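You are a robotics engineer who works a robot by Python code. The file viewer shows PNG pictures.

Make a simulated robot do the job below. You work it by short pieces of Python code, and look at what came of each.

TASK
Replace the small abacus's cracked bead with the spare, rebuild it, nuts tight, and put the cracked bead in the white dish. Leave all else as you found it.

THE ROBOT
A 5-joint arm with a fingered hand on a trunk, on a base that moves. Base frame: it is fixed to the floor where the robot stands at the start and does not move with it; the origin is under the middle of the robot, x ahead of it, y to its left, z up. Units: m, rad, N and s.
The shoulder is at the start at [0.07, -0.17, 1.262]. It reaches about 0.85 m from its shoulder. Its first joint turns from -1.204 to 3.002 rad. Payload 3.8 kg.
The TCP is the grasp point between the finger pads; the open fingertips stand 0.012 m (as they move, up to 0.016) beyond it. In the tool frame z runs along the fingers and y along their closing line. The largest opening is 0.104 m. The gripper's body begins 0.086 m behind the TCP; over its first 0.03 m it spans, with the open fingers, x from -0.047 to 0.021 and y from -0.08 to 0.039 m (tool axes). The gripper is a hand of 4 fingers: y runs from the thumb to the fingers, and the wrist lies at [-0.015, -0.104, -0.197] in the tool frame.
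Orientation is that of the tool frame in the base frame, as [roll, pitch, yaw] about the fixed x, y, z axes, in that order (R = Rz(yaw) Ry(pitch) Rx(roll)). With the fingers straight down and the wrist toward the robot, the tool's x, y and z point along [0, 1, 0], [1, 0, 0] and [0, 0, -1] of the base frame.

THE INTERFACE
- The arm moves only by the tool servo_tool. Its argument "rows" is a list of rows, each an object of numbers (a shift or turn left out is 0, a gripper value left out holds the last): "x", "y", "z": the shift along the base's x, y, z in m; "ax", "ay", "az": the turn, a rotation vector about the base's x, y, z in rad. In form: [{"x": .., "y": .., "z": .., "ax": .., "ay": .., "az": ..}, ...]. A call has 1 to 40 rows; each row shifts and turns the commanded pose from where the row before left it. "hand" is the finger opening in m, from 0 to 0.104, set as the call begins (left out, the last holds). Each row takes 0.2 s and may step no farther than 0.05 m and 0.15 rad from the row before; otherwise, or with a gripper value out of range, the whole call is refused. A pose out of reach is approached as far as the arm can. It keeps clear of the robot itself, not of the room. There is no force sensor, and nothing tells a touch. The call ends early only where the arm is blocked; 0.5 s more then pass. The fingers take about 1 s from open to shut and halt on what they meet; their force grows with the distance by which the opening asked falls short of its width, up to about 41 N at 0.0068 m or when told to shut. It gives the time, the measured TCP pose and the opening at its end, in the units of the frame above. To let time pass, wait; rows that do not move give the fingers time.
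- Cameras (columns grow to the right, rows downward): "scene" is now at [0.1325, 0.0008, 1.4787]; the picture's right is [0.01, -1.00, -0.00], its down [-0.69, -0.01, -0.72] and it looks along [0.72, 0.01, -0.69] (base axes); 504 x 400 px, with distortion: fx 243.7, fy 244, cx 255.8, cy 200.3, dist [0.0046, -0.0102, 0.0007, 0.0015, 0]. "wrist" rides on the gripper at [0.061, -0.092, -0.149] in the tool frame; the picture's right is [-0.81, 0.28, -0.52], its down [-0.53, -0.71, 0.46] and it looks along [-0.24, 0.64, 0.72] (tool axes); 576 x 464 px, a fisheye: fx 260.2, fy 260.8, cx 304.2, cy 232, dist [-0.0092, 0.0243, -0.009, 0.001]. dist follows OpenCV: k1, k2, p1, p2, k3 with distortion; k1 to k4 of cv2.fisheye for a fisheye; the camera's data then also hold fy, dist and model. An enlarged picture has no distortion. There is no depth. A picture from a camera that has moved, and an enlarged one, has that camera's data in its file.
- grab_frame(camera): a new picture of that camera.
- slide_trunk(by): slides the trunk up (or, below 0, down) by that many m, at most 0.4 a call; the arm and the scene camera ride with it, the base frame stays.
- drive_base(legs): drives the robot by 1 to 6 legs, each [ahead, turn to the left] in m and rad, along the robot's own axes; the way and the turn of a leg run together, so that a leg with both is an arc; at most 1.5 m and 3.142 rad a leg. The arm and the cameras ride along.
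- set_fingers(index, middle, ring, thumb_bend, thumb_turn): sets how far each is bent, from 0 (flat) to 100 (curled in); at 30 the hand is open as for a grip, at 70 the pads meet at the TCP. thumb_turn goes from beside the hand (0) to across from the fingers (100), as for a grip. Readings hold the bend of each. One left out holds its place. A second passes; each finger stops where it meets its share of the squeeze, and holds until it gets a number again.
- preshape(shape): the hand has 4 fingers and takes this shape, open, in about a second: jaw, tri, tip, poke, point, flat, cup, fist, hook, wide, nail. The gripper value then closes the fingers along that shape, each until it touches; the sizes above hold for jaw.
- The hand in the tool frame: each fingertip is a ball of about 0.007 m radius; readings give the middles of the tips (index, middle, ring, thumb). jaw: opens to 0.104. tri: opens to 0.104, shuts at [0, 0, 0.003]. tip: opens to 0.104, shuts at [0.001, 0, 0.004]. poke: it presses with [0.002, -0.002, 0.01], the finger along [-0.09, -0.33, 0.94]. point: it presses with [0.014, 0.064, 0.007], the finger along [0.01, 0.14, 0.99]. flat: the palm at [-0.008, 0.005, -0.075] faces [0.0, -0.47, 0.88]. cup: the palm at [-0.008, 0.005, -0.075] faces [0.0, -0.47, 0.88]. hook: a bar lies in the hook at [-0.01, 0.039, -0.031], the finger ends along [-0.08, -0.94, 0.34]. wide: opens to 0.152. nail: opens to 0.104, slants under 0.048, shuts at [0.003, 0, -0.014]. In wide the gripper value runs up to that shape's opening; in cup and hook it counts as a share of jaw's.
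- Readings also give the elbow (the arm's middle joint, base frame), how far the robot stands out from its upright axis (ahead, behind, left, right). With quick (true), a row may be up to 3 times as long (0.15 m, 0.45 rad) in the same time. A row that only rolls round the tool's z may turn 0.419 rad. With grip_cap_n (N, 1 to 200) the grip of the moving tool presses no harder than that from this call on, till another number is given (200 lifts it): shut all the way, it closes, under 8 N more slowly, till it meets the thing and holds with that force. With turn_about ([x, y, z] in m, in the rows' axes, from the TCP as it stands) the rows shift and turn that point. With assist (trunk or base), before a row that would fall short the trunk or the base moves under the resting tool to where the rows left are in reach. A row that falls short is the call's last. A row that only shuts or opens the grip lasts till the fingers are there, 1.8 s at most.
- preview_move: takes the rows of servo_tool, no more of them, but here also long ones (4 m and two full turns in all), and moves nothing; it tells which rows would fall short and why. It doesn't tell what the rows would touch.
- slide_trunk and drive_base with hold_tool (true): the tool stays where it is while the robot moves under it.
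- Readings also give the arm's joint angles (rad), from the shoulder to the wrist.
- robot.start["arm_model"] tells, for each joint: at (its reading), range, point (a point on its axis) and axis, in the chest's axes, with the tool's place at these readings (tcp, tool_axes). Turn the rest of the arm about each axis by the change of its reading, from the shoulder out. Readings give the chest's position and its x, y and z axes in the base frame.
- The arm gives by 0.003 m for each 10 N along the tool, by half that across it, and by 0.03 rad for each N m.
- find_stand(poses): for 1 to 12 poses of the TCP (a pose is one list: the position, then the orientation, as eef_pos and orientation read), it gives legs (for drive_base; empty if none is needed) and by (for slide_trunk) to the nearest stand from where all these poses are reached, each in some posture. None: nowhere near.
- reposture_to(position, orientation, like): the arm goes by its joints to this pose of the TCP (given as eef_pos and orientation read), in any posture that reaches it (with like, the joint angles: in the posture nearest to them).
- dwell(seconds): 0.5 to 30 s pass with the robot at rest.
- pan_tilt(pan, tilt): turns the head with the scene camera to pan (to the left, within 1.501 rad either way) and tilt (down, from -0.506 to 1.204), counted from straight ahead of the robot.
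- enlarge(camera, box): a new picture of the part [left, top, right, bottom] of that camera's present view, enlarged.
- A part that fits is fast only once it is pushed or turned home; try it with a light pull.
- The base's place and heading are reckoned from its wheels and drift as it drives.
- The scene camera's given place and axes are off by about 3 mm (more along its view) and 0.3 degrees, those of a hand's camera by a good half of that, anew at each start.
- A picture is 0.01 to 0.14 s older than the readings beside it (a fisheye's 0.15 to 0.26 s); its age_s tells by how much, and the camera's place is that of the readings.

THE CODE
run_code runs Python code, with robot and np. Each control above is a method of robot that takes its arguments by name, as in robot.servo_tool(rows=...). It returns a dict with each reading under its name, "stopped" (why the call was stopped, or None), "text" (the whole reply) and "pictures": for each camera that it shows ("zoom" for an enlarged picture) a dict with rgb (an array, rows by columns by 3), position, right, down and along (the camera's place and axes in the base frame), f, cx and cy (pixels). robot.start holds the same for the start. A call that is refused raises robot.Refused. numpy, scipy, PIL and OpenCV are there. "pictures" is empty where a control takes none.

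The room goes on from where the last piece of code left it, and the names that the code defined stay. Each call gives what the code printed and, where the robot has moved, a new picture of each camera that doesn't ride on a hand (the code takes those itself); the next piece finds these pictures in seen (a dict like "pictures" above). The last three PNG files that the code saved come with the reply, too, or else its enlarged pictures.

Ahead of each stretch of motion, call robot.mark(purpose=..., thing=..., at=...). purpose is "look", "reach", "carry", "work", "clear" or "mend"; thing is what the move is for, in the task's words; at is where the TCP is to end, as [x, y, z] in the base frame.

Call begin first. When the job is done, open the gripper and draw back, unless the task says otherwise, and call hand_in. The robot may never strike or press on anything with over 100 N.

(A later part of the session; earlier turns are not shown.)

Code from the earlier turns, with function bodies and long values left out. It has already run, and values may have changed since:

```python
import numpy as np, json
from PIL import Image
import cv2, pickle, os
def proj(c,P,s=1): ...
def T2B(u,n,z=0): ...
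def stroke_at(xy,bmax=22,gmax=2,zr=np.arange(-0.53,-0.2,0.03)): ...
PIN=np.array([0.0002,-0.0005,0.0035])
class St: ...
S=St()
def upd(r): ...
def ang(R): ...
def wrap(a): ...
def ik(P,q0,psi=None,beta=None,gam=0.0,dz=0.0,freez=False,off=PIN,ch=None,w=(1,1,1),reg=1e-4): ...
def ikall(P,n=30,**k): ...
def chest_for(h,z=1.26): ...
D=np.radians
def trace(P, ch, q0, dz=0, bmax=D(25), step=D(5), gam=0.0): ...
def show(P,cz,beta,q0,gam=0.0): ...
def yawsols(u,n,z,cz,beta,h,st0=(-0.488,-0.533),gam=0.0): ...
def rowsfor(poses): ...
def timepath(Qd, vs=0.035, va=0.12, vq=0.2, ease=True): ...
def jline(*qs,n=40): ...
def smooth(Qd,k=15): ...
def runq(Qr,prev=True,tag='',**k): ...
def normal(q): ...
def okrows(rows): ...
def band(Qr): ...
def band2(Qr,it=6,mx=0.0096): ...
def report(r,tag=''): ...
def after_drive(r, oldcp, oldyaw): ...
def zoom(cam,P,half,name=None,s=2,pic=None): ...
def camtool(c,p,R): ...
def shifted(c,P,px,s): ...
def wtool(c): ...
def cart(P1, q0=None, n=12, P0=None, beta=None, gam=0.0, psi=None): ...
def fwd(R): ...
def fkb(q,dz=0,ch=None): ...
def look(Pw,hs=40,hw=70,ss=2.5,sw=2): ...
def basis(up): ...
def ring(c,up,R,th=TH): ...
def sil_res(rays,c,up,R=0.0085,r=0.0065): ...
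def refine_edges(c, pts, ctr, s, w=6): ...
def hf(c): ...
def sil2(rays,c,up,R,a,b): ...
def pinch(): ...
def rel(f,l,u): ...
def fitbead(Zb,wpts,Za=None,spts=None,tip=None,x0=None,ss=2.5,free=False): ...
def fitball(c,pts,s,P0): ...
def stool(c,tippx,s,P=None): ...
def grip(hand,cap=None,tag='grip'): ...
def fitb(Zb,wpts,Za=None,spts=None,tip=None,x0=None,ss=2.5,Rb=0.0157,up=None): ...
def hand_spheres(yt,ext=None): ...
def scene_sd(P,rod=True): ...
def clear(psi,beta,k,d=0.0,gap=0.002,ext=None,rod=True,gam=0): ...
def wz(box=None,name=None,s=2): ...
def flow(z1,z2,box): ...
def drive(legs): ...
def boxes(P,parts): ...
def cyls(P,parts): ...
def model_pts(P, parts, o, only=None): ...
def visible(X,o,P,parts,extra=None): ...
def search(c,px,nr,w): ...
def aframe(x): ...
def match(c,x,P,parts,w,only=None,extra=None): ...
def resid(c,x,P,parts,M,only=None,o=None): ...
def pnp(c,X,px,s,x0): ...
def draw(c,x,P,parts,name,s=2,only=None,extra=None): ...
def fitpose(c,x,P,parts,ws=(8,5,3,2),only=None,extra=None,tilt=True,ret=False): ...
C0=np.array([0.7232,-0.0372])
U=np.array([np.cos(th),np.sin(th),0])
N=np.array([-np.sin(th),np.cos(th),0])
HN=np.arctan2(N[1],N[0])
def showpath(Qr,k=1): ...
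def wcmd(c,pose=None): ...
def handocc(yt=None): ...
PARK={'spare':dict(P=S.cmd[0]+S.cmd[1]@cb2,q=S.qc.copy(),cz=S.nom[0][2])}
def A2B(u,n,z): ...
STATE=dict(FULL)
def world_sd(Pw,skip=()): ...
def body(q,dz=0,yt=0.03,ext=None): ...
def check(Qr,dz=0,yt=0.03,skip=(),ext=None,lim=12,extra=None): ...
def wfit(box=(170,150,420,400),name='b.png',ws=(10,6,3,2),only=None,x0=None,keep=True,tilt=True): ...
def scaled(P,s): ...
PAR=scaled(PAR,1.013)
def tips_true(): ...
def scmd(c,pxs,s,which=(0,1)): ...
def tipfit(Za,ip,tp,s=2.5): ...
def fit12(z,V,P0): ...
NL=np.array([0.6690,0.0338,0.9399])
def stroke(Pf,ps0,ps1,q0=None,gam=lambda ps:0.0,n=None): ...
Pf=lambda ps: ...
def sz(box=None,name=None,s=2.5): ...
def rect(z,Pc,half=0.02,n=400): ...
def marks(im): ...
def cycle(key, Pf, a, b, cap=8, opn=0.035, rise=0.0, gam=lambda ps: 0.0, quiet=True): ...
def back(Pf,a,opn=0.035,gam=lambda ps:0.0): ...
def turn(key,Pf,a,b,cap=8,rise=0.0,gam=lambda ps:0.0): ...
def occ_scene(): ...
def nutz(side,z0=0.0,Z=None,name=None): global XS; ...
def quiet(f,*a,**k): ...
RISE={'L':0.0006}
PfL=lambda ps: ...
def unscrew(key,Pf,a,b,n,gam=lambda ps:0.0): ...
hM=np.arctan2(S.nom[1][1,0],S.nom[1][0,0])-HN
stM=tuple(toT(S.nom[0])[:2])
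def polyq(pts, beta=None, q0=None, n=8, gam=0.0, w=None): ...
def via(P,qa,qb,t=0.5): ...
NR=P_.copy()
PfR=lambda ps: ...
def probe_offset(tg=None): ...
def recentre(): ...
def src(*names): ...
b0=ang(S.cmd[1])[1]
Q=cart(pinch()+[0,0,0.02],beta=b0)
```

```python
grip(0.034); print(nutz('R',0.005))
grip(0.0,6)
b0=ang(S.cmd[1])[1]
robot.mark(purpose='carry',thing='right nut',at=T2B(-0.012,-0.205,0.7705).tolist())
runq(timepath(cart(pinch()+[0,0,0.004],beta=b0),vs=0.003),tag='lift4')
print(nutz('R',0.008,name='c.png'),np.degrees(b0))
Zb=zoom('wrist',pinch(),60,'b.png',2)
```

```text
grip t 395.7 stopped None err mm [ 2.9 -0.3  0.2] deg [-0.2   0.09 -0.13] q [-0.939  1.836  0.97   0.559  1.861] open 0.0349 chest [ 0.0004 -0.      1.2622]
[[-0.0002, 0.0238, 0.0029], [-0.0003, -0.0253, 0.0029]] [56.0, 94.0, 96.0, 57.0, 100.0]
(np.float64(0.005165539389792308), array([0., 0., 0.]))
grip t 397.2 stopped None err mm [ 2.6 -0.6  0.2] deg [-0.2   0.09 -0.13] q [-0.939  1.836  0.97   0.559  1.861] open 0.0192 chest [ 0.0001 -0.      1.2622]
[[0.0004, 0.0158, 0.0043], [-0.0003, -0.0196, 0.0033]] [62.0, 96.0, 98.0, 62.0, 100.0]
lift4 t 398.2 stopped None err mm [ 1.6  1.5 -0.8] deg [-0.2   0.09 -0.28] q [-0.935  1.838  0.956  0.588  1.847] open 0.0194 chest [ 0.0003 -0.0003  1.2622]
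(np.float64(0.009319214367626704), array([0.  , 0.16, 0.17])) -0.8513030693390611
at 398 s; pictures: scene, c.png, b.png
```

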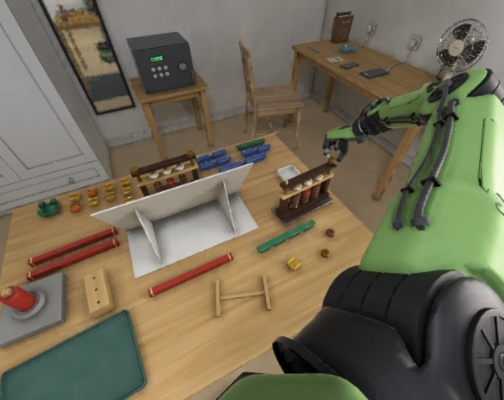

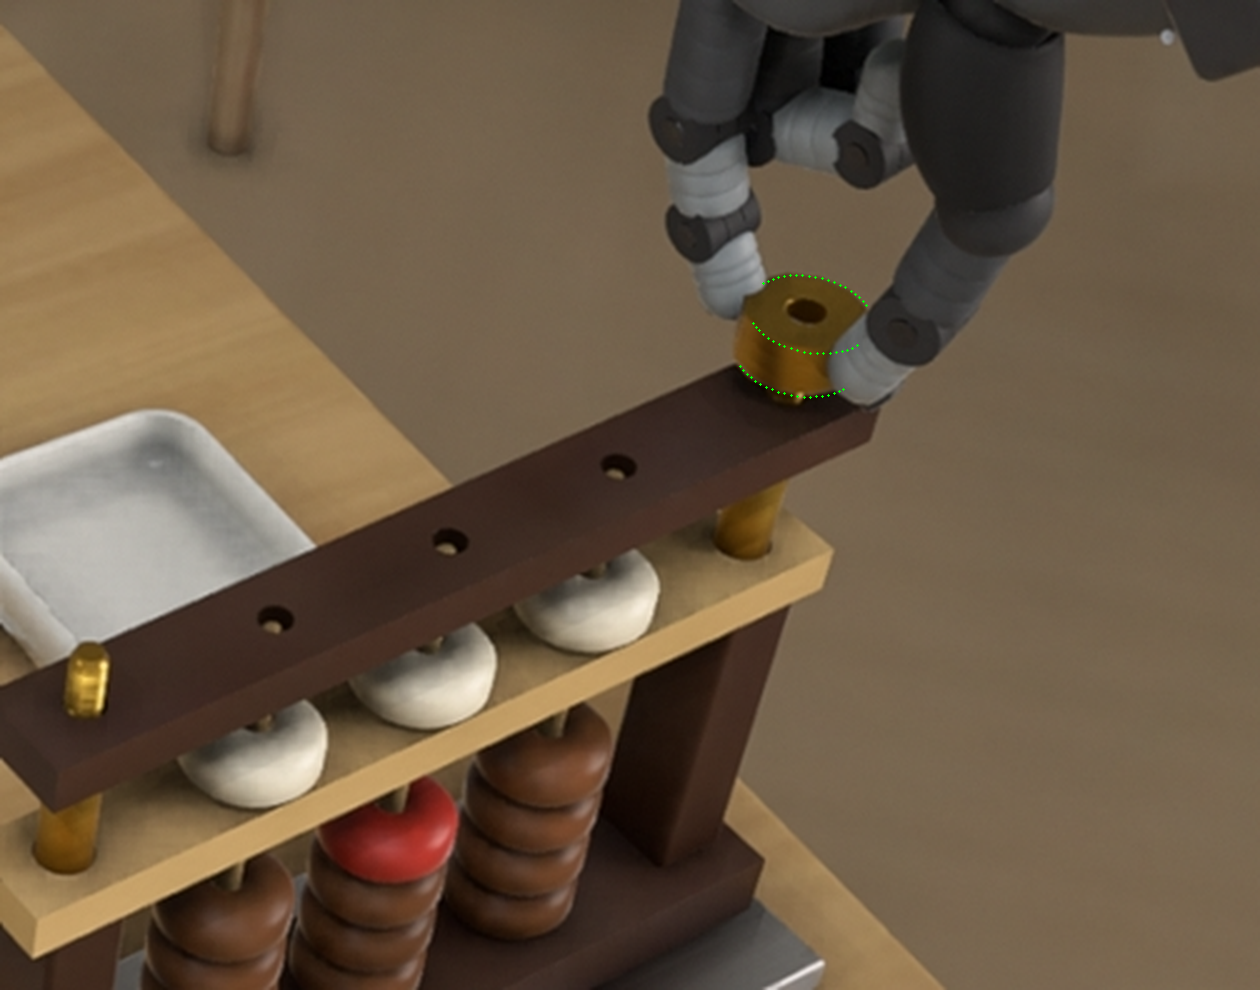

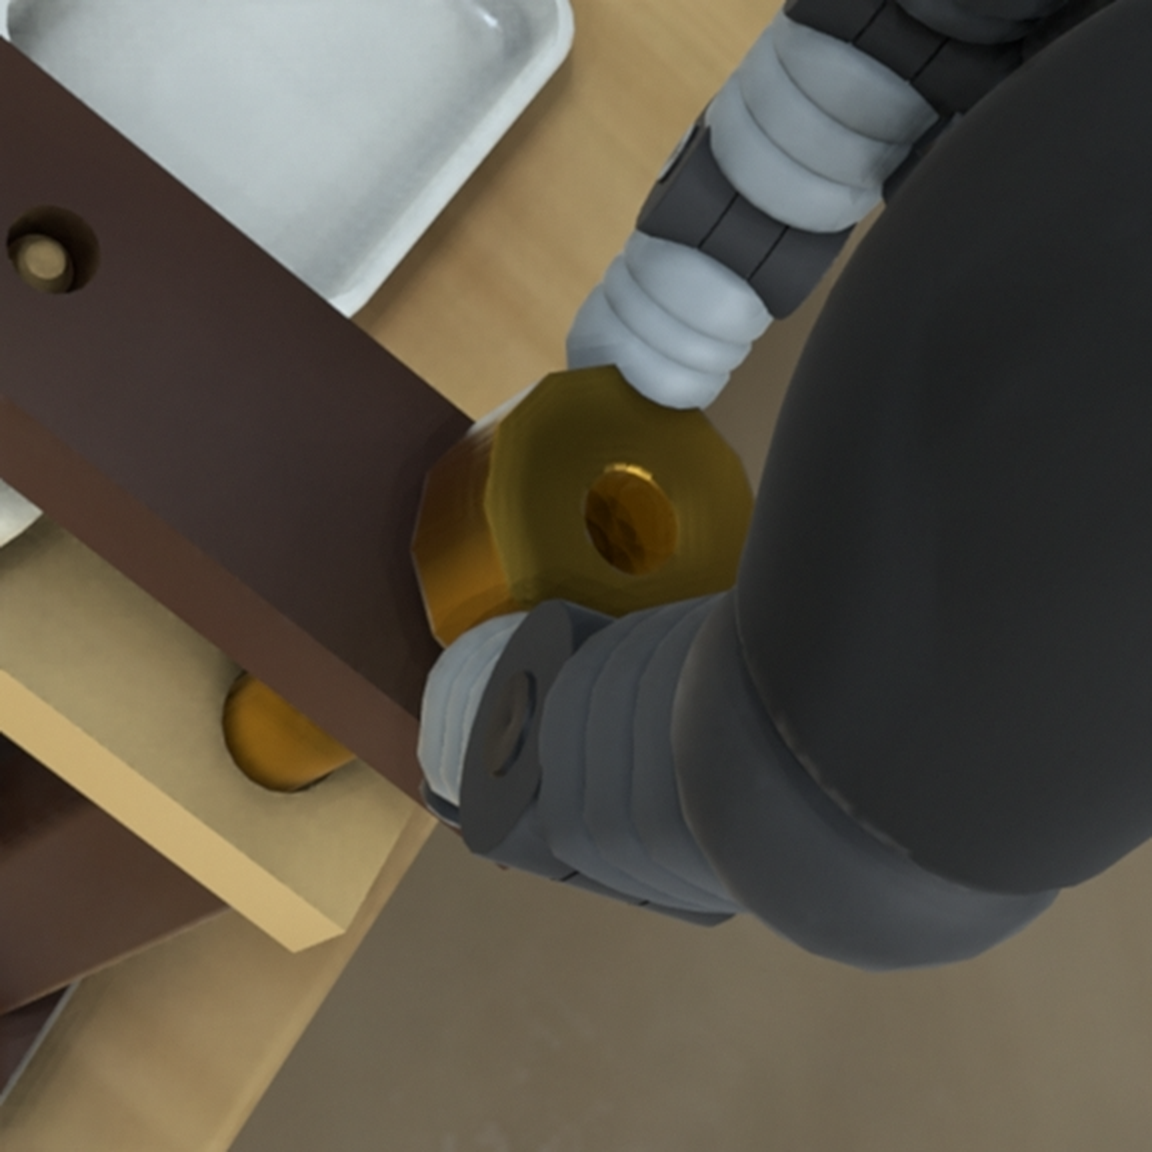

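```python
def spline(pts,n=60):
    # rounded polyline through the given corner points (quadratic corners)
    pts=np.array(pts); out=[pts[0]]
    for i in range(1,len(pts)-1):
        a,b,c=pts[i-1],pts[i],pts[i+1]
        la,lc=np.linalg.norm(b-a),np.linalg.norm(c-b); r=min(la*(0.5 if i>1 else 0.5),lc*0.5,0.04)
        p0=b+(a-b)*r/la; p1=b+(c-b)*r/lc
        out+=[(1-t)**2*p0+2*t*(1-t)*b+t*t*p1 for t in np.linspace(0,1,9)]
    out.append(pts[-1]); out=np.array(out)
    s=np.r_[0,np.cumsum(np.linalg.norm(np.diff(out,axis=0),axis=1))]
    ss=np.unique(np.r_[np.linspace(0,s[-1],n+1),s].round(5))
    return np.stack([np.interp(ss,s,out[:,k]) for k in range(3)],1),ss/s[-1]
def follow(pts,beta1=None,q0=None,n=50,gam1=0.0):
    q=S.qc.copy() if q0 is None else np.array(q0); p,R=fkb(q); a0=ang(R); out=[q]
    Pp,tt=spline([p+R@PIN]+list(pts),n)
    for P,t in zip(Pp[1:],tt[1:]):
        b=a0[1] if beta1 is None else a0[1]+(beta1-a0[1])*t
        q,_,e=ik(P,q,beta=b,gam=a0[2]+(gam1-a0[2])*t)
        if e>5e-3: print('ik error',round(e,4),round(t,2))
        out.append(q)
    return np.array(out)
del STATE['nutR']
Pg=T2B(-0.012,-0.205,0.7708)
Q=follow([pinch()+[0,0,0.034],T2B(0.06,-0.09,0.97),Pg+[0,0,0.05],Pg])
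Qr=timepath(Q,vs=0.03,va=0.11,vq=0.15); showpath(Qr); check(Qr,yt=0.018,extra=np.array([[0,0,0.007,0.013]]))
```

```text
ik error 0.011 0.44
ik error 0.012 0.44
ik error 0.0209 0.46
ik error 0.0294 0.48
ik error 0.0374 0.5
ik error 0.045 0.52
ik error 0.0521 0.54
ik error 0.0588 0.56
ik error 0.0651 0.58
ik error 0.0709 0.6
ik error 0.0762 0.62
ik error 0.0811 0.64
ik error 0.0856 0.66
ik error 0.0896 0.68
ik error 0.0931 0.7
ik error 0.0962 0.72
ik error 0.0988 0.74
ik error 0.1009 0.76
ik error 0.1025 0.78
ik error 0.1037 0.8
ik error 0.1039 0.8
ik error 0.1033 0.82
ik error 0.1032 0.82
ik error 0.0999 0.84
ik error 0.0989 0.84
ik error 0.0939 0.85
ik error 0.0901 0.86
ik error 0.0851 0.87
ik error 0.0767 0.88
ik error 0.0733 0.88
ik error 0.0588 0.9
ik error 0.0586 0.9
ik error 0.0406 0.92
ik error 0.0359 0.92
ik error 0.0191 0.93
ik error 0.009 0.94
[0.095 0.003 0.957] [13. -1.  0.] [-0.92  1.84  0.92  0.67  1.79]
[0.094 0.001 0.974] [19. -1.  0.] [-0.91  1.85  0.87  0.79  1.72]
[ 0.091 -0.008  0.978] [25. -1.  0.] [-0.9   1.84  0.84  0.88  1.62]
[ 0.087 -0.02   0.978] [31. -1.  0.] [-0.9   1.83  0.83  0.96  1.53]
[ 0.082 -0.031  0.976] [38. -1.  0.] [-0.91  1.82  0.81  1.04  1.43]
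[ 0.078 -0.042  0.975] [44. -1.  0.] [-0.92  1.82  0.8   1.11  1.34]
[ 0.074 -0.053  0.974] [50. -1.  0.] [-0.93  1.82  0.79  1.18  1.25]
[ 0.07  -0.064  0.972] [56. -1.  0.] [-0.96  1.83  0.78  1.25  1.16]
[ 0.065 -0.075  0.969] [62. -1.  0.] [-0.99  1.83  0.77  1.31  1.06]
[ 0.061 -0.085  0.965] [69. -1.  0.] [-1.02  1.84  0.77  1.36  0.97]
[ 0.056 -0.094  0.959] [75. -1.  0.] [-1.06  1.85  0.77  1.4   0.87]
[ 0.052 -0.103  0.951] [81. -1.  0.] [-1.1   1.87  0.77  1.43  0.77]
[ 0.044 -0.115  0.937] [85. -1. -1.] [-1.13  1.86  0.8   1.43  0.71]
[ 0.034 -0.132  0.915] [83. -0. -3.] [-1.13  1.82  0.88  1.38  0.69]
[ 0.023 -0.149  0.893] [81.  0. -4.] [-1.13  1.77  0.95  1.31  0.69]
[ 0.013 -0.166  0.871] [79.  0. -5.] [-1.13  1.72  1.02  1.23  0.69]
[ 0.002 -0.183  0.85 ] [75.  1. -6.] [-1.13  1.67  1.1   1.15  0.69]
[-0.008 -0.198  0.827] [71.  1. -6.] [-1.13  1.61  1.17  1.04  0.69]
[-0.012 -0.204  0.805] [66. -0. -3.] [-1.13  1.57  1.24  0.89  0.72]
[-0.012 -0.205  0.791] [61. -1. -0.] [-1.13  1.55  1.29  0.76  0.77]
[-0.012 -0.205  0.782] [55. -1.  0.] [-1.1   1.51  1.32  0.68  0.82]
[-0.012 -0.205  0.774] [49. -1.  0.] [-1.07  1.46  1.34  0.61  0.88]
[-0.012 -0.205  0.771] [46. -1. -0.] [-1.06  1.44  1.35  0.57  0.9 ]
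[-0.012 -0.205  0.771] [46. -1. -0.] [-1.06  1.44  1.35  0.57  0.9 ]
clearance {'pin1': (-2.2, 0), 'table': (-6.7, 22), 'p_nutL': (7.3, 22)} of 23
at 398 s; pictures: none, as the robot has not moved
```

```python
def resample(Qd,h=0.004):
    Qd=np.array(Qd); s=np.r_[0,np.cumsum(np.linalg.norm(np.diff(Qd,axis=0)*[1,1,1,0.5,0.3],axis=1))]
    ss=np.linspace(0,s[-1],max(3,int(s[-1]/h))); return np.stack([np.interp(ss,s,Qd[:,k]) for k in range(5)],1)
def transfer(Qa,Qb,mid=(),k=12):
    # Qa: way out (dense), Qb: way in (dense); joined by joint lines, corners rounded
    Qd=resample(np.r_[Qa,jline(Qa[-1],*mid,Qb[0]),Qb]); return smooth(Qd,min(k,len(Qd)//2-2))
qg,_,e=ik(Pg,np.array([-1.06,1.44,1.35,0.57,0.9]),beta=D(2)); print(qg,e)
Qa=cart(pinch()+[0,0,0.026],beta=b0); Qb=cart(Pg+[0,0,0.022],q0=qg,beta=D(8))[::-1]
Q=transfer(Qa,Qb)
Qr=timepath(Q,vs=0.03,va=0.11,vq=0.15); showpath(Qr)
nutS=np.array([[0.008*np.cos(a),0.008*np.sin(a),0.0075,0.005] for a in np.linspace(0,6.28,8)])
check(Q[::3],yt=0.018,extra=nutS)
```

```text
[-1.0545  1.431   1.346   0.5615  1.0048] 2.1521888299291803e-09
[0.095 0.003 0.956] [13. -1.  0.] [-0.92  1.84  0.92  0.66  1.8 ]
[ 0.093 -0.004  0.963] [18. -1.  0.] [-0.92  1.84  0.89  0.76  1.72]
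[ 0.087 -0.021  0.942] [21.  0.  1.] [-0.93  1.81  0.92  0.76  1.66]
[ 0.08  -0.039  0.922] [23.  1.  2.] [-0.95  1.78  0.96  0.76  1.61]
[ 0.073 -0.057  0.903] [26.  2.  3.] [-0.96  1.75  0.99  0.75  1.55]
[ 0.064 -0.077  0.884] [28.  3.  3.] [-0.98  1.72  1.03  0.75  1.49]
[ 0.055 -0.096  0.867] [31.  4.  3.] [-1.    1.69  1.07  0.75  1.43]
[ 0.044 -0.116  0.85 ] [33.  5.  3.] [-1.01  1.66  1.1   0.75  1.36]
[ 0.033 -0.136  0.835] [36.  5.  3.] [-1.03  1.62  1.14  0.74  1.3 ]
[ 0.021 -0.157  0.821] [38.  6.  2.] [-1.05  1.59  1.18  0.74  1.24]
[ 0.007 -0.177  0.808] [41.  7.  1.] [-1.07  1.56  1.22  0.74  1.17]
[-0.007 -0.198  0.796] [43.  8.  0.] [-1.09  1.52  1.26  0.74  1.1 ]
[-0.012 -0.205  0.778] [42.  4. -0.] [-1.07  1.46  1.32  0.62  1.03]
[-0.012 -0.205  0.771] [40.  2. -0.] [-1.05  1.43  1.35  0.56  1.  ]
[-0.012 -0.205  0.771] [40.  2. -0.] [-1.05  1.43  1.35  0.56  1.  ]
clearance {'top': (-1.8, 18), 'pin1': (-2.2, 0), 'table': (0.5, 71), 'p_nutL': (9.9, 71)} of 72
at 398 s; pictures: none, as the robot has not moved
```

```python
Pm=T2B(0.085,-0.06,0.962); qm=via(Pm,Qa[-1],Qb[0],0.25)
Q=transfer(Qa,Qb,mid=[qm]); Qr=timepath(Q,vs=0.03,va=0.11,vq=0.15); showpath(Qr,2)
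check(Q[::3],yt=0.018,extra=nutS,skip=('pin1',))
check(Q[20::3],yt=0.018,extra=nutS)
ok,t=okrows(rowsfor([fkb(q) for q in Qr])); print(t[:200])
```

```text
[0.095 0.003 0.957] [13. -1.  0.] [-0.92  1.84  0.92  0.66  1.8 ]
[ 0.09  -0.034  0.965] [22.  5. -0.] [-0.9   1.78  0.83  0.94  1.67]
[ 0.076 -0.076  0.934] [28.  9. -1.] [-0.91  1.71  0.86  1.02  1.55]
[ 0.057 -0.106  0.889] [32.  8. -0.] [-0.96  1.66  0.97  0.95  1.43]
[ 0.034 -0.141  0.848] [37.  8.  0.] [-1.01  1.6   1.08  0.87  1.3 ]
[ 0.008 -0.178  0.813] [41.  8.  0.] [-1.06  1.55  1.2   0.79  1.17]
[-0.012 -0.205  0.779] [42.  4. -0.] [-1.07  1.46  1.32  0.63  1.03]
[-0.012 -0.205  0.771] [40.  2. -0.] [-1.05  1.43  1.35  0.56  1.  ]
clearance {'top': (9.1, 0), 'table': (1.6, 89), 'p_nutL': (10.2, 89)} of 90
clearance {'pin1': (11.6, 0), 'table': (0.5, 83), 'p_nutL': (9.9, 83)} of 84
every row is in reach
fingertips at the last pose, as now bent (base frame): [[0.562, -0.141, 0.771], [0.57, -0.16, 0.832], [0.585, -0.166, 0.839], [0.556, -0.175, 0.772]]
at 398 s; pictures: scene
```

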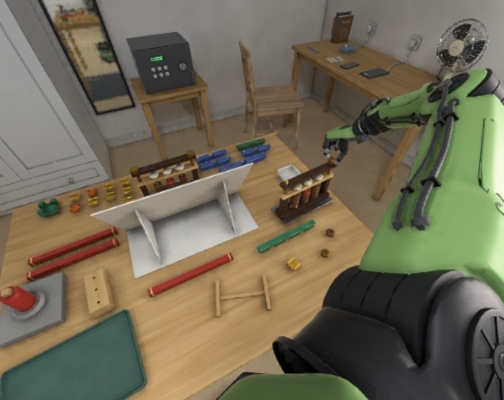

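```python
runq(Qr,tag='park nutR')
Za,Zb=look(pinch(),hs=35,hw=60)
```

```text
park nutR t 401.5 stopped None err mm [ 2.3 -1.2  0. ] deg [-0.22 -0.07 -0.14] q [-1.054  1.433  1.346  0.555  1.007] open 0.0193 chest [ 0.0004 -0.0001  1.2622]
at 401 s; pictures: scene, a.png, b.png
```

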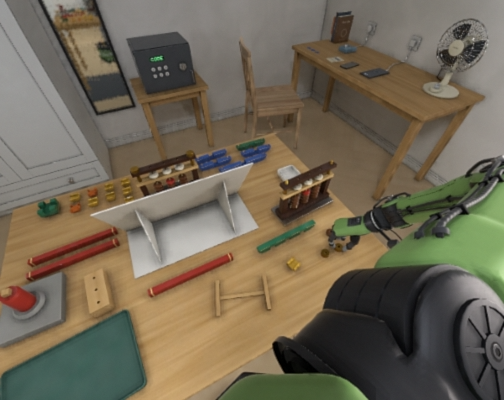

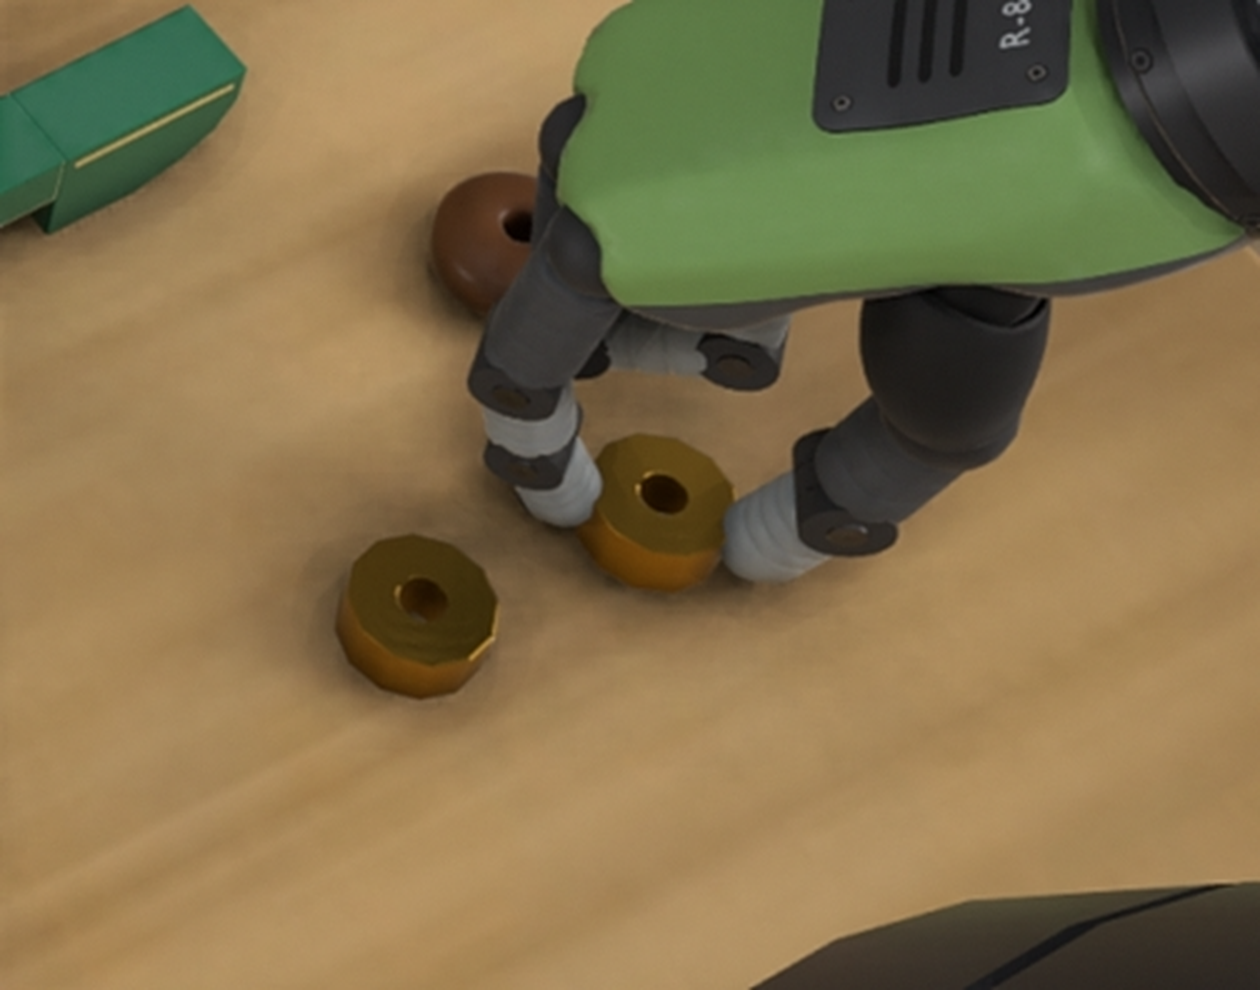

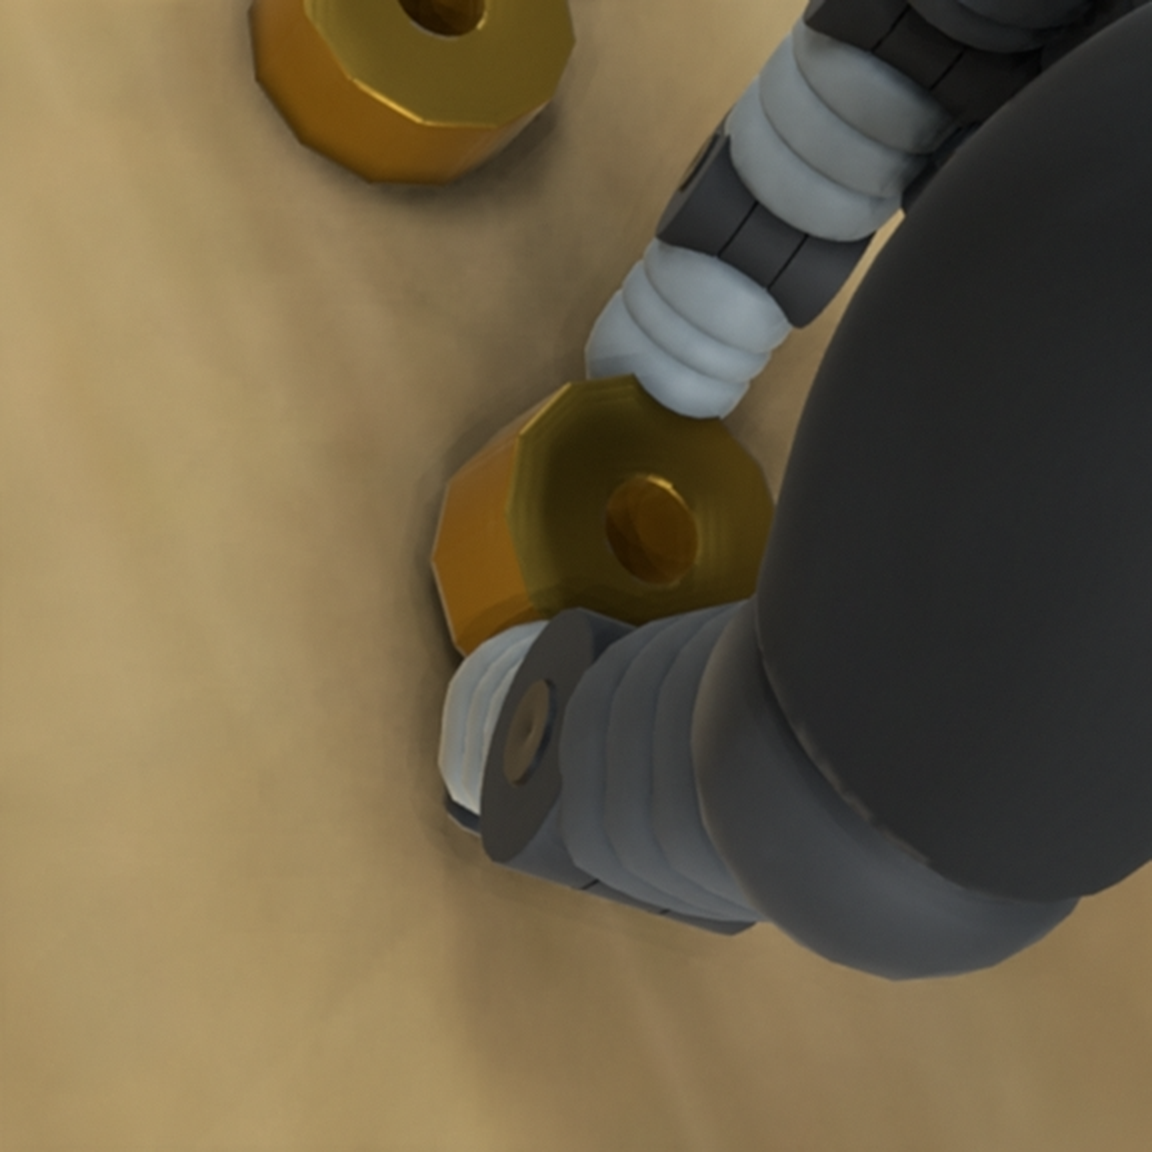

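```python
robot.mark(purpose='clear',thing='right nut',at=(pinch()+[0,0,0.03]).tolist())
grip(0.040)
PARK['nutR']={'P':np.r_[pinch()[:2],0.7665],'q':S.qc.copy(),'cz':1.2607}
Za,Zb=look(pinch(),hs=35,hw=60)
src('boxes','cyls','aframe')
AC=np.r_[(NL[:2]+NR[:2])/2,0.928]; print(AC,np.arctan2(*(NR-NL)[1::-1]))
for z in (0.9235,0.8795):
  for cz in (1.20,1.22,1.24,1.2607,1.28,1.295,1.31):
    q,_,e=ik(np.r_[AC[:2],z],np.array([-0.96,1.85,1.4,0.06,2.0]),psi=HN,dz=cz-1.2607); print(z,cz,np.degrees(ang(fkb(q)[1])[1]).round(1),q.round(2),round(e,4))
```

```text
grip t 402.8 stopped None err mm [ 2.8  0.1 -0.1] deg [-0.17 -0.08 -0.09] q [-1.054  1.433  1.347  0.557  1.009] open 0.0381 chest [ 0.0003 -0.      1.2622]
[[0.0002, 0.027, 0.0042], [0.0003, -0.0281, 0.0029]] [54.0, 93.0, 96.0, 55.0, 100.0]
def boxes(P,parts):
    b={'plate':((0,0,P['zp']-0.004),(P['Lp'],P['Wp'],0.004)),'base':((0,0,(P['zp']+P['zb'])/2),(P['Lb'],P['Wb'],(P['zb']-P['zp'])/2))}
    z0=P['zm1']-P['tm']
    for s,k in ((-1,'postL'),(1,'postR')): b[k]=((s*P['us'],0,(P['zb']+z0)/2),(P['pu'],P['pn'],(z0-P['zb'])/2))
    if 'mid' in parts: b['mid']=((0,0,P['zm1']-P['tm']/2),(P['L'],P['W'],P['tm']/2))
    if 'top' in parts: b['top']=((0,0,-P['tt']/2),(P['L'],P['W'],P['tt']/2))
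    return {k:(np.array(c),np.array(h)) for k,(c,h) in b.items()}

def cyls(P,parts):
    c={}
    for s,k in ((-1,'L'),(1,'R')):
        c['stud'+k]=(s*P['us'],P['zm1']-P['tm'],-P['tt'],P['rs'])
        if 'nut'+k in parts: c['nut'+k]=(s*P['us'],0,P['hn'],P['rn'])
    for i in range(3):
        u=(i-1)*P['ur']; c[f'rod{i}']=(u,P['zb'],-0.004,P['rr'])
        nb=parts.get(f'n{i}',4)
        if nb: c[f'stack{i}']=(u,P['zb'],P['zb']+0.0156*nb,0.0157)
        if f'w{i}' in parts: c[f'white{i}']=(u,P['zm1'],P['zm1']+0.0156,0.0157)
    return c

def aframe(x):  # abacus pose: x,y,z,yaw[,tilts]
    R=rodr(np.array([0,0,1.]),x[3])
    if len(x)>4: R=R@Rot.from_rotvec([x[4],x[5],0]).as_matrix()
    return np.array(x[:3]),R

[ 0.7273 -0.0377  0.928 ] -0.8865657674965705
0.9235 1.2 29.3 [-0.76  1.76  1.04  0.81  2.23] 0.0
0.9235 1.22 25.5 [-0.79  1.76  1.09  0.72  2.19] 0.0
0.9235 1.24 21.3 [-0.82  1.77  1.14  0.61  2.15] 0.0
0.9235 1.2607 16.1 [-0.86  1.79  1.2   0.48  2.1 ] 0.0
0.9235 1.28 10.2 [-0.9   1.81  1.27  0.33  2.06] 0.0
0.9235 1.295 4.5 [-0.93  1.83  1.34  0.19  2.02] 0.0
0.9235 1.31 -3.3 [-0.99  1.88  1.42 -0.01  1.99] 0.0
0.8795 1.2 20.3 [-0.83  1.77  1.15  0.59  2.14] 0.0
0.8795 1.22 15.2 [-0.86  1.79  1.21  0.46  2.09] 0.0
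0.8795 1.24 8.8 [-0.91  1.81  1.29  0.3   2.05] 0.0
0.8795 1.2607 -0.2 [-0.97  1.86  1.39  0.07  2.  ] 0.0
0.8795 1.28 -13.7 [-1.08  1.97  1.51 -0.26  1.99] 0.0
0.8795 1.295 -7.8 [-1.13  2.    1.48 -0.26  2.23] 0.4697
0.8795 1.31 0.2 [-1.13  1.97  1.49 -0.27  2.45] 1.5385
at 403 s; pictures: scene, a.png, b.png
```

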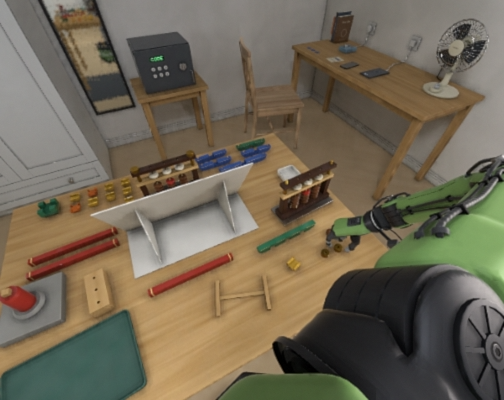

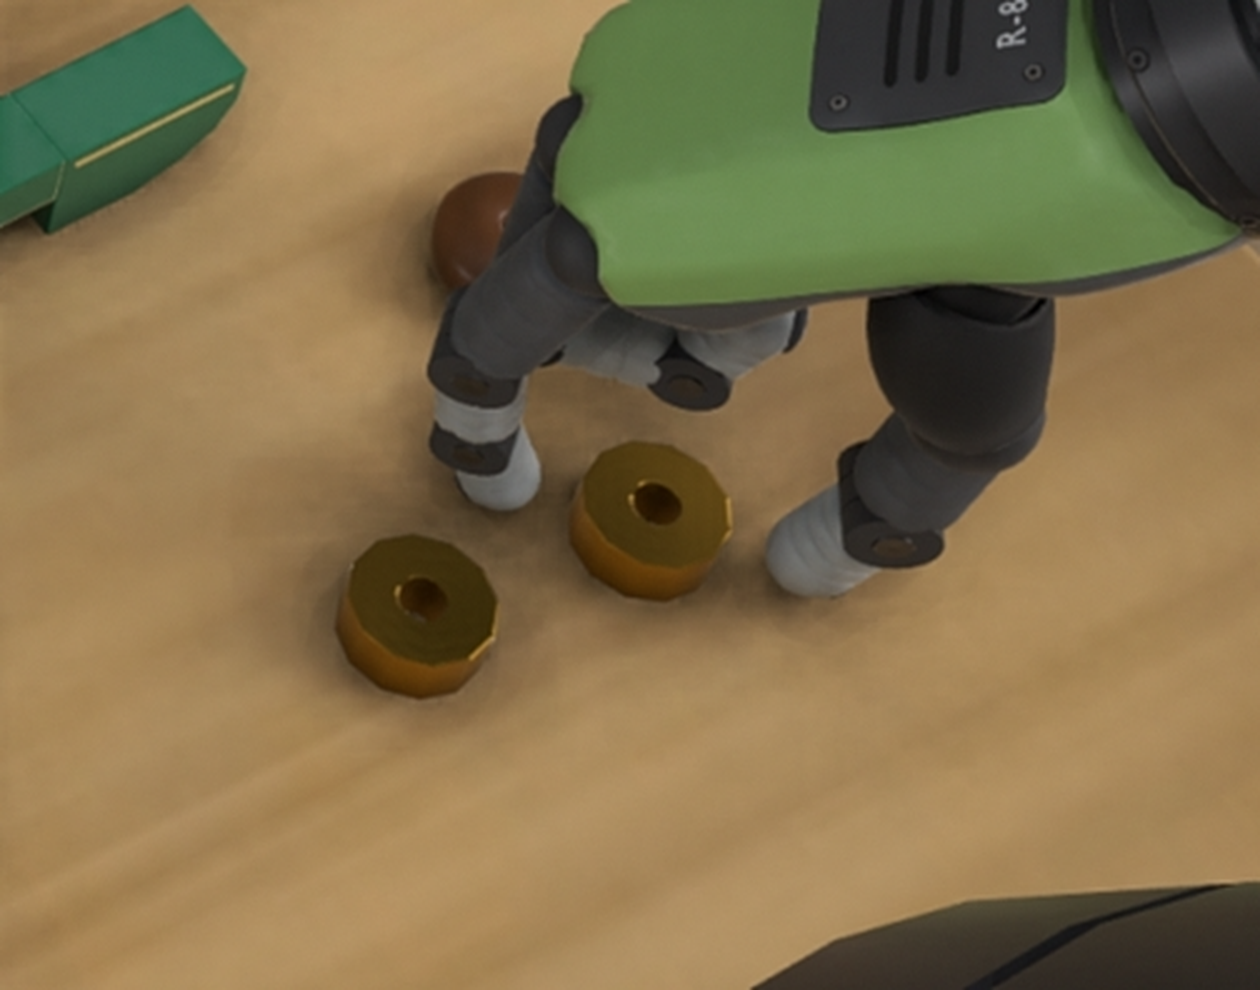

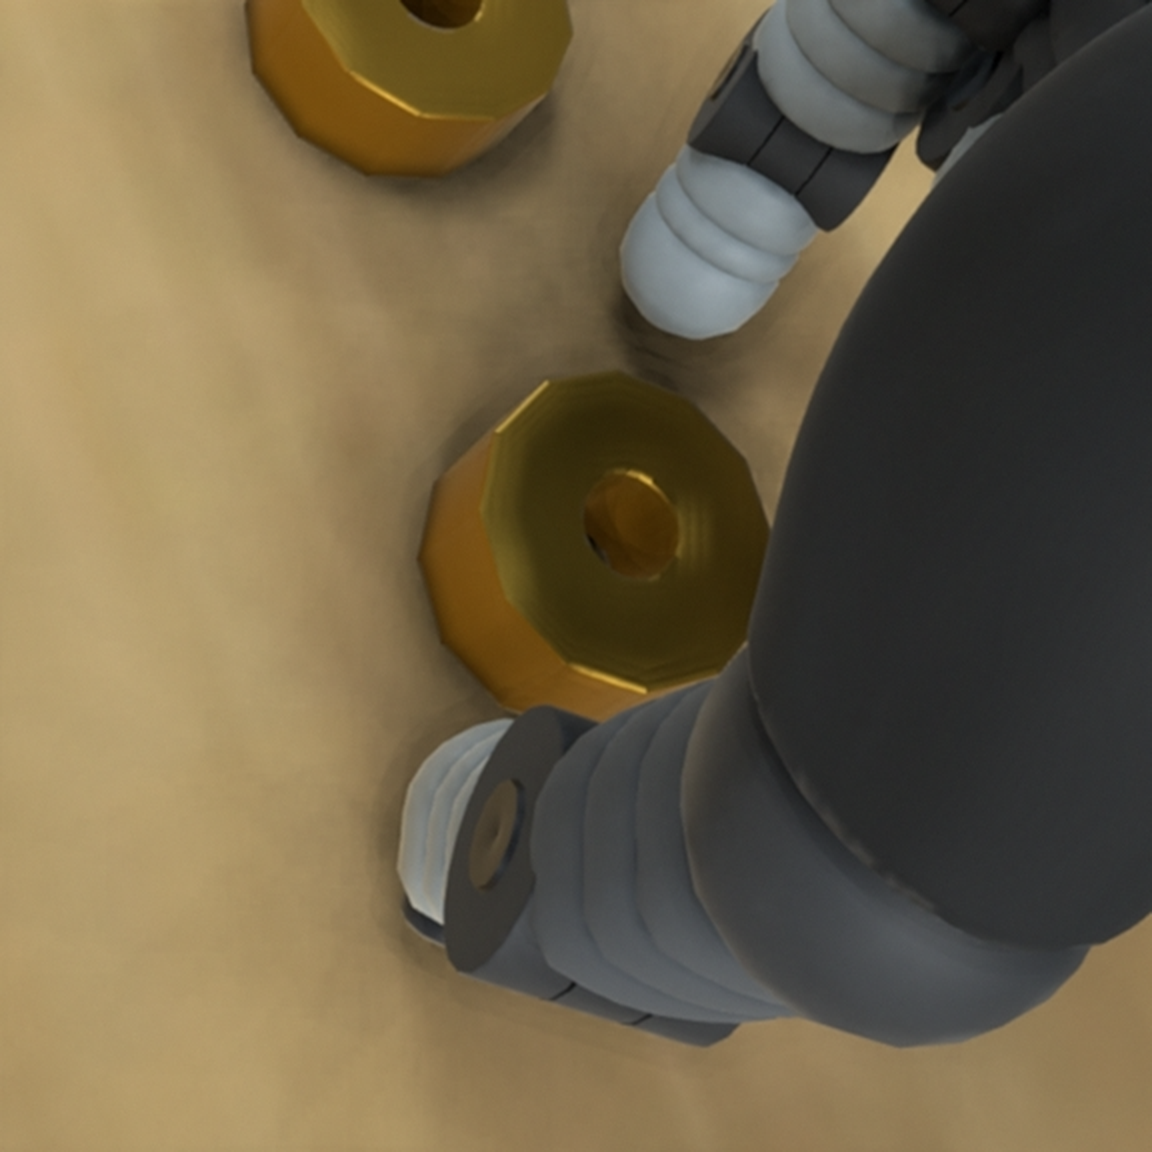

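```python
s=robot.grab_frame(camera='scene')['pictures']['scene']
def topview(pics,u0=-0.55,u1=0.2,n0=-0.42,n1=0.25,res=0.0006,z=0.759):
    uu,nn=np.meshgrid(np.arange(u0,u1,res),np.arange(n1,n0,-res))
    P=np.array([C0[0],C0[1],z])+uu.reshape(-1,1)*U+nn.reshape(-1,1)*N
    im=np.zeros(uu.shape+(3,),np.uint8)
    for c in pics:
        px=proj(c,P).reshape(uu.shape+(2,)).astype(np.float32); H,W=c['rgb'].shape[:2]
        m=(px[...,0]>0)&(px[...,0]<W-1)&(px[...,1]>0)&(px[...,1]<H-1)
        im[m]=cv2.remap(c['rgb'],px[...,0],px[...,1],cv2.INTER_CUBIC)[m]
    f=lambda u,n:(int((u-u0)/res),int((n1-n)/res))
    for u in np.arange(np.ceil(u0*20)/20,u1,0.05):
        for n in np.arange(np.ceil(n0*20)/20,n1,0.05): cv2.circle(im,f(u,n),2,(255,255,255),-1)
        cv2.putText(im,f'{u:.2f}',(f(u,0)[0]-18,14),0,0.4,(255,255,0),1)
    for n in np.arange(np.ceil(n0*20)/20,n1,0.05): cv2.putText(im,f'{n:.2f}',(2,f(0,n)[1]+4),0,0.4,(255,255,0),1)
    return im,f
z1=robot.enlarge(camera='scene',box=[190,180,400,346])['pictures']['zoom']
im,f=topview([s,z1]); Image.fromarray(im).save('t.png')
for cz,b in ((1.294,16.1),(1.31,8.8)):
    print('cz',cz,'beta',b)
    for n in (-0.14,-0.18,-0.22,-0.26,-0.30):
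        print(n,{u:[p for p,q in yawsols(u,n,0.768,cz,D(b),hM,stM)] for u in (-0.36,-0.3,-0.25,-0.2,-0.15,-0.1,-0.05,0.0,0.05)})
```

```text
cz 1.294 beta 16.1
-0.14 {-0.36: [], -0.3: [-24], -0.25: [-30], -0.2: [-36], -0.15: [-40], -0.1: [-48], -0.05: [-136, -80], 0.0: [], 0.05: []}
-0.18 {-0.36: [-16], -0.3: [-22], -0.25: [-24], -0.2: [-26], -0.15: [-22], -0.1: [-14], -0.05: [-12, -110], 0.0: [-72, -16], 0.05: [-66, -26]}
-0.22 {-0.36: [-14], -0.3: [-18], -0.25: [-18], -0.2: [-12], -0.15: [-2], -0.1: [4], -0.05: [4, -106], 0.0: [-2], 0.05: [-80, -12]}
-0.26 {-0.36: [-12], -0.3: [-12], -0.25: [-8], -0.2: [2], -0.15: [12], -0.1: [16], -0.05: [14, -108], 0.0: [8, -92], 0.05: [-2]}
-0.3 {-0.36: [-10], -0.3: [-8], -0.25: [0], -0.2: [], -0.15: [], -0.1: [-134], -0.05: [-112], 0.0: [14, -100], 0.05: [4]}
cz 1.31 beta 8.8
-0.14 {-0.36: [], -0.3: [-18], -0.25: [-24], -0.2: [-30], -0.15: [-40], -0.1: [-52], -0.05: [], 0.0: [], 0.05: []}
-0.18 {-0.36: [], -0.3: [-14], -0.25: [-20], -0.2: [-24], -0.15: [-28], -0.1: [-28, -132], -0.05: [-60, -26], 0.0: [-38, -32], 0.05: []}
-0.22 {-0.36: [-6], -0.3: [-10], -0.25: [-14], -0.2: [-14], -0.15: [-8], -0.1: [0, -124], -0.05: [2, -84], 0.0: [-68, -2], 0.05: [-62, -12]}
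-0.26 {-0.36: [-4], -0.3: [-6], -0.25: [-6], -0.2: [0], -0.15: [8], -0.1: [16, -120], -0.05: [14, -92], 0.0: [10], 0.05: [-74, 0]}
-0.3 {-0.36: [-2], -0.3: [-2], -0.25: [2], -0.2: [10], -0.15: [], -0.1: [-120], -0.05: [-98], 0.0: [18, -88], 0.05: [8]}
at 403 s; pictures: t.png
```

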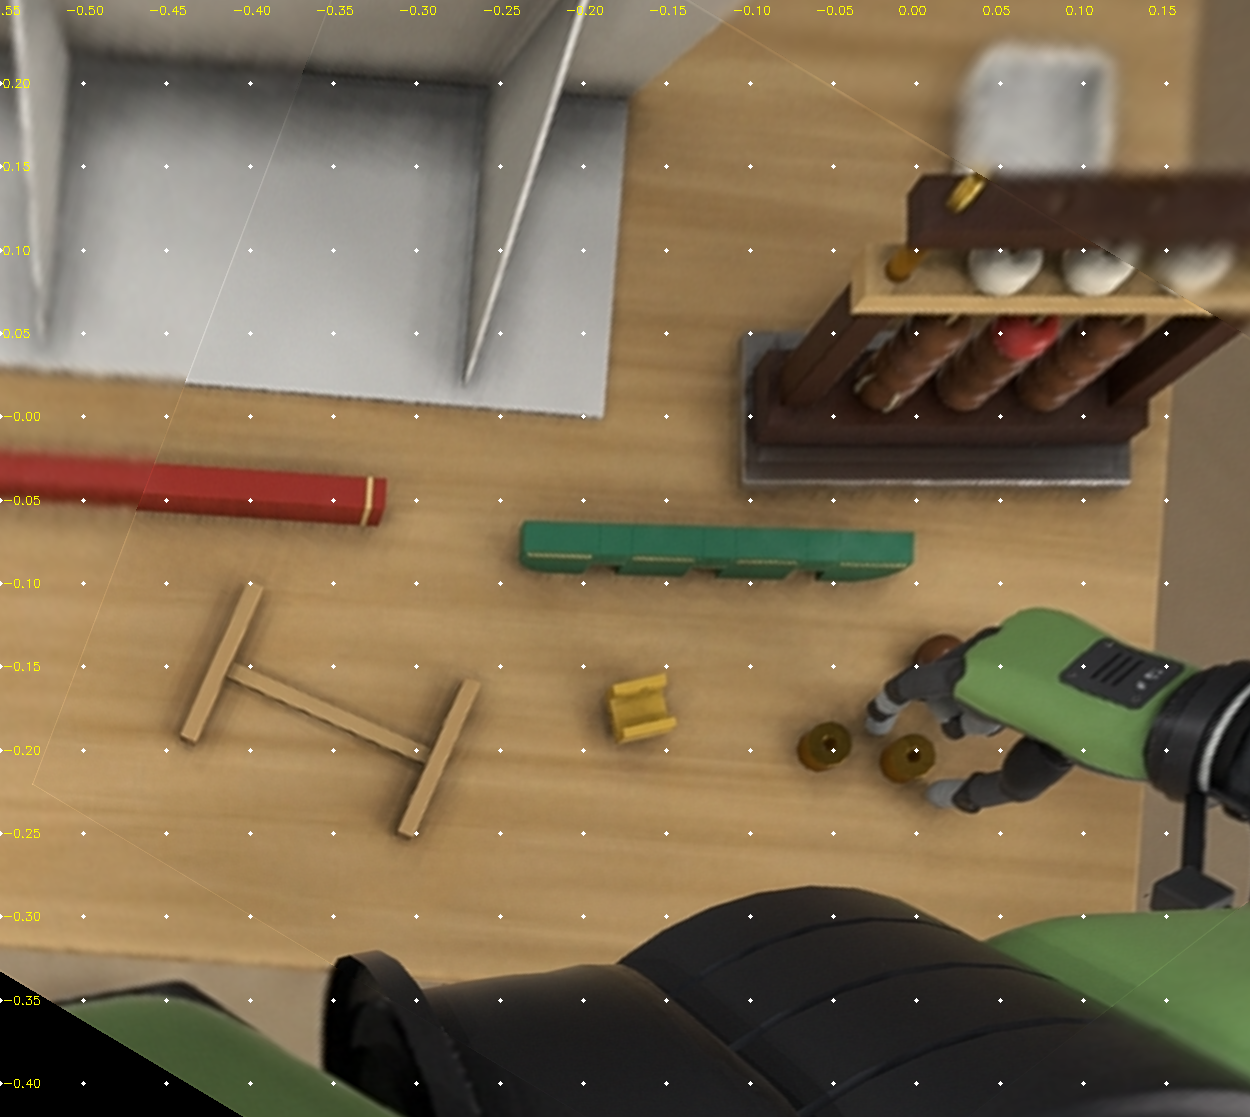

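```python
YA=float(np.arctan2(*(NR-NL)[1::-1])); HA=YA+np.pi/2
XA=np.r_[AC,YA]; PARc=dict(PAR)
Pt=np.r_[AC[:2],0.924]
qt,_,e=ik(Pt,np.array([-0.86,1.79,1.2,0.48,2.1]),psi=HA); bt=ang(fkb(qt)[1])[1]; print(qt,np.degrees(bt),e)
Qa=cart(pinch()+[0,0,0.03],beta=D(12)); Qb=cart(Pt+[0,0,0.022],q0=qt,psi=HA+D(2))[::-1]
qm=via(T2B(0.0,-0.075,0.945),Qa[-1],Qb[0],0.75)
Q=transfer(Qa,Qb,mid=[qm]); Qr=timepath(Q,vs=0.03,va=0.11,vq=0.15); showpath(Qr,2); check(Q[::2],yt=0.028)
print(okrows(rowsfor([fkb(q) for q in Qr]))[0])
for u,n in ((-0.02,-0.29),(0.0,-0.29),(-0.02,-0.28),(0.0,-0.28)):
    print(u,n,[(p,q.round(2).tolist()) for p,q in yawsols(u,n,0.768,1.294,bt,hM,stM)])
```

```text
[-0.857   1.7862  1.201   0.4858  2.1007] 16.177873933087206 3.691791892926378e-11
[-0.012 -0.205  0.781] [41.  5. -0.] [-1.07  1.47  1.31  0.64  1.06]
[-0.009 -0.182  0.819] [37. 15. -0.] [-1.05  1.55  1.21  0.83  1.3 ]
[-0.005 -0.14   0.86 ] [30. 20. -0.] [-0.98  1.6   1.13  0.92  1.53]
[-0.002 -0.102  0.905] [23. 25.  0.] [-0.91  1.66  1.05  1.    1.75]
[ 0.    -0.062  0.944] [15. 28.  1.] [-0.85  1.71  1.02  0.99  1.96]
[ 0.002 -0.009  0.944] [ 5. 21.  1.] [-0.83  1.77  1.11  0.7   2.09]
[0.003 0.003 0.924] [ 0. 16.  0.] [-0.86  1.79  1.2   0.49  2.1 ]
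[0.003 0.003 0.924] [ 0. 16.  0.] [-0.86  1.79  1.2   0.49  2.1 ]
clearance {'top': (7.2, 98), 'rod1': (11.8, 103), 'table': (2.3, 0), 'p_nutL': (7.2, 0), 'p_nutR': (4.8, 0)} of 130
True
-0.02 -0.29 [(16, [-1.05, 1.18, 1.28, 0.6, 1.25]), (-102, [-0.88, 0.9, 1.93, -1.32, 2.69])]
0.0 -0.29 [(12, [-1.02, 1.16, 1.21, 0.63, 1.29]), (-98, [-0.94, 0.97, 1.89, -1.2, 2.72])]
-0.02 -0.28 [(14, [-1.03, 1.18, 1.29, 0.57, 1.28]), (-100, [-0.87, 0.92, 1.93, -1.3, 2.67])]
0.0 -0.28 [(12, [-1.02, 1.17, 1.22, 0.62, 1.3]), (-96, [-0.93, 0.99, 1.88, -1.18, 2.7])]
at 403 s; pictures: scene
```

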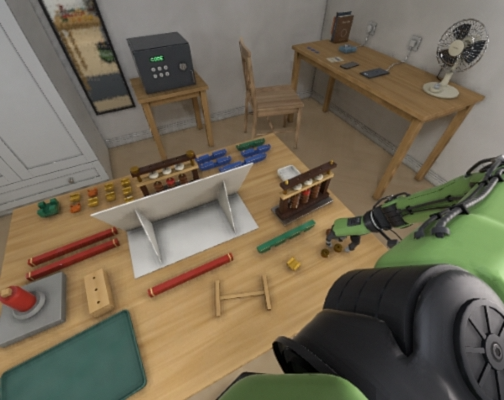

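```python
Qb=cart(Pt+[0,0,0.026],q0=qt,psi=HA+D(3))[::-1]
Q=transfer(Qa,Qb,mid=[qm]); Qr=timepath(Q,vs=0.03,va=0.11,vq=0.15); check(Q[::2],yt=0.028)
robot.mark(purpose='reach',thing='top bar',at=Pt.tolist())
runq(Qr,tag='to top bar')
Za,Zb=look(pinch(),hs=45,hw=70)
x,z=wfit(name='c.png',x0=XA)
print((x[:3]-XA[:3])@np.array([U,N,[0,0,1]]).T*1000,np.degrees(x[3]-XA[3]))
```

```text
clearance {'top': (7.7, 128), 'table': (2.3, 0), 'p_nutL': (7.2, 0), 'p_nutR': (4.8, 0)} of 130
to top bar t 405.8 stopped None err mm [0.9 0.1 0.4] deg [-0.09  0.26 -0.21] q [-0.86   1.787  1.199  0.485  2.107] open 0.0382 chest [0.0001 0.0001 1.2627]
wfit [ 0.7254 -0.0388  0.9273 -0.8842 -0.0014 -0.0034] 339 0.47
[-0.4313 -2.1651 -0.6562] 0.1345575564893904
at 406 s; pictures: scene, a.png, b.png, c.png
```

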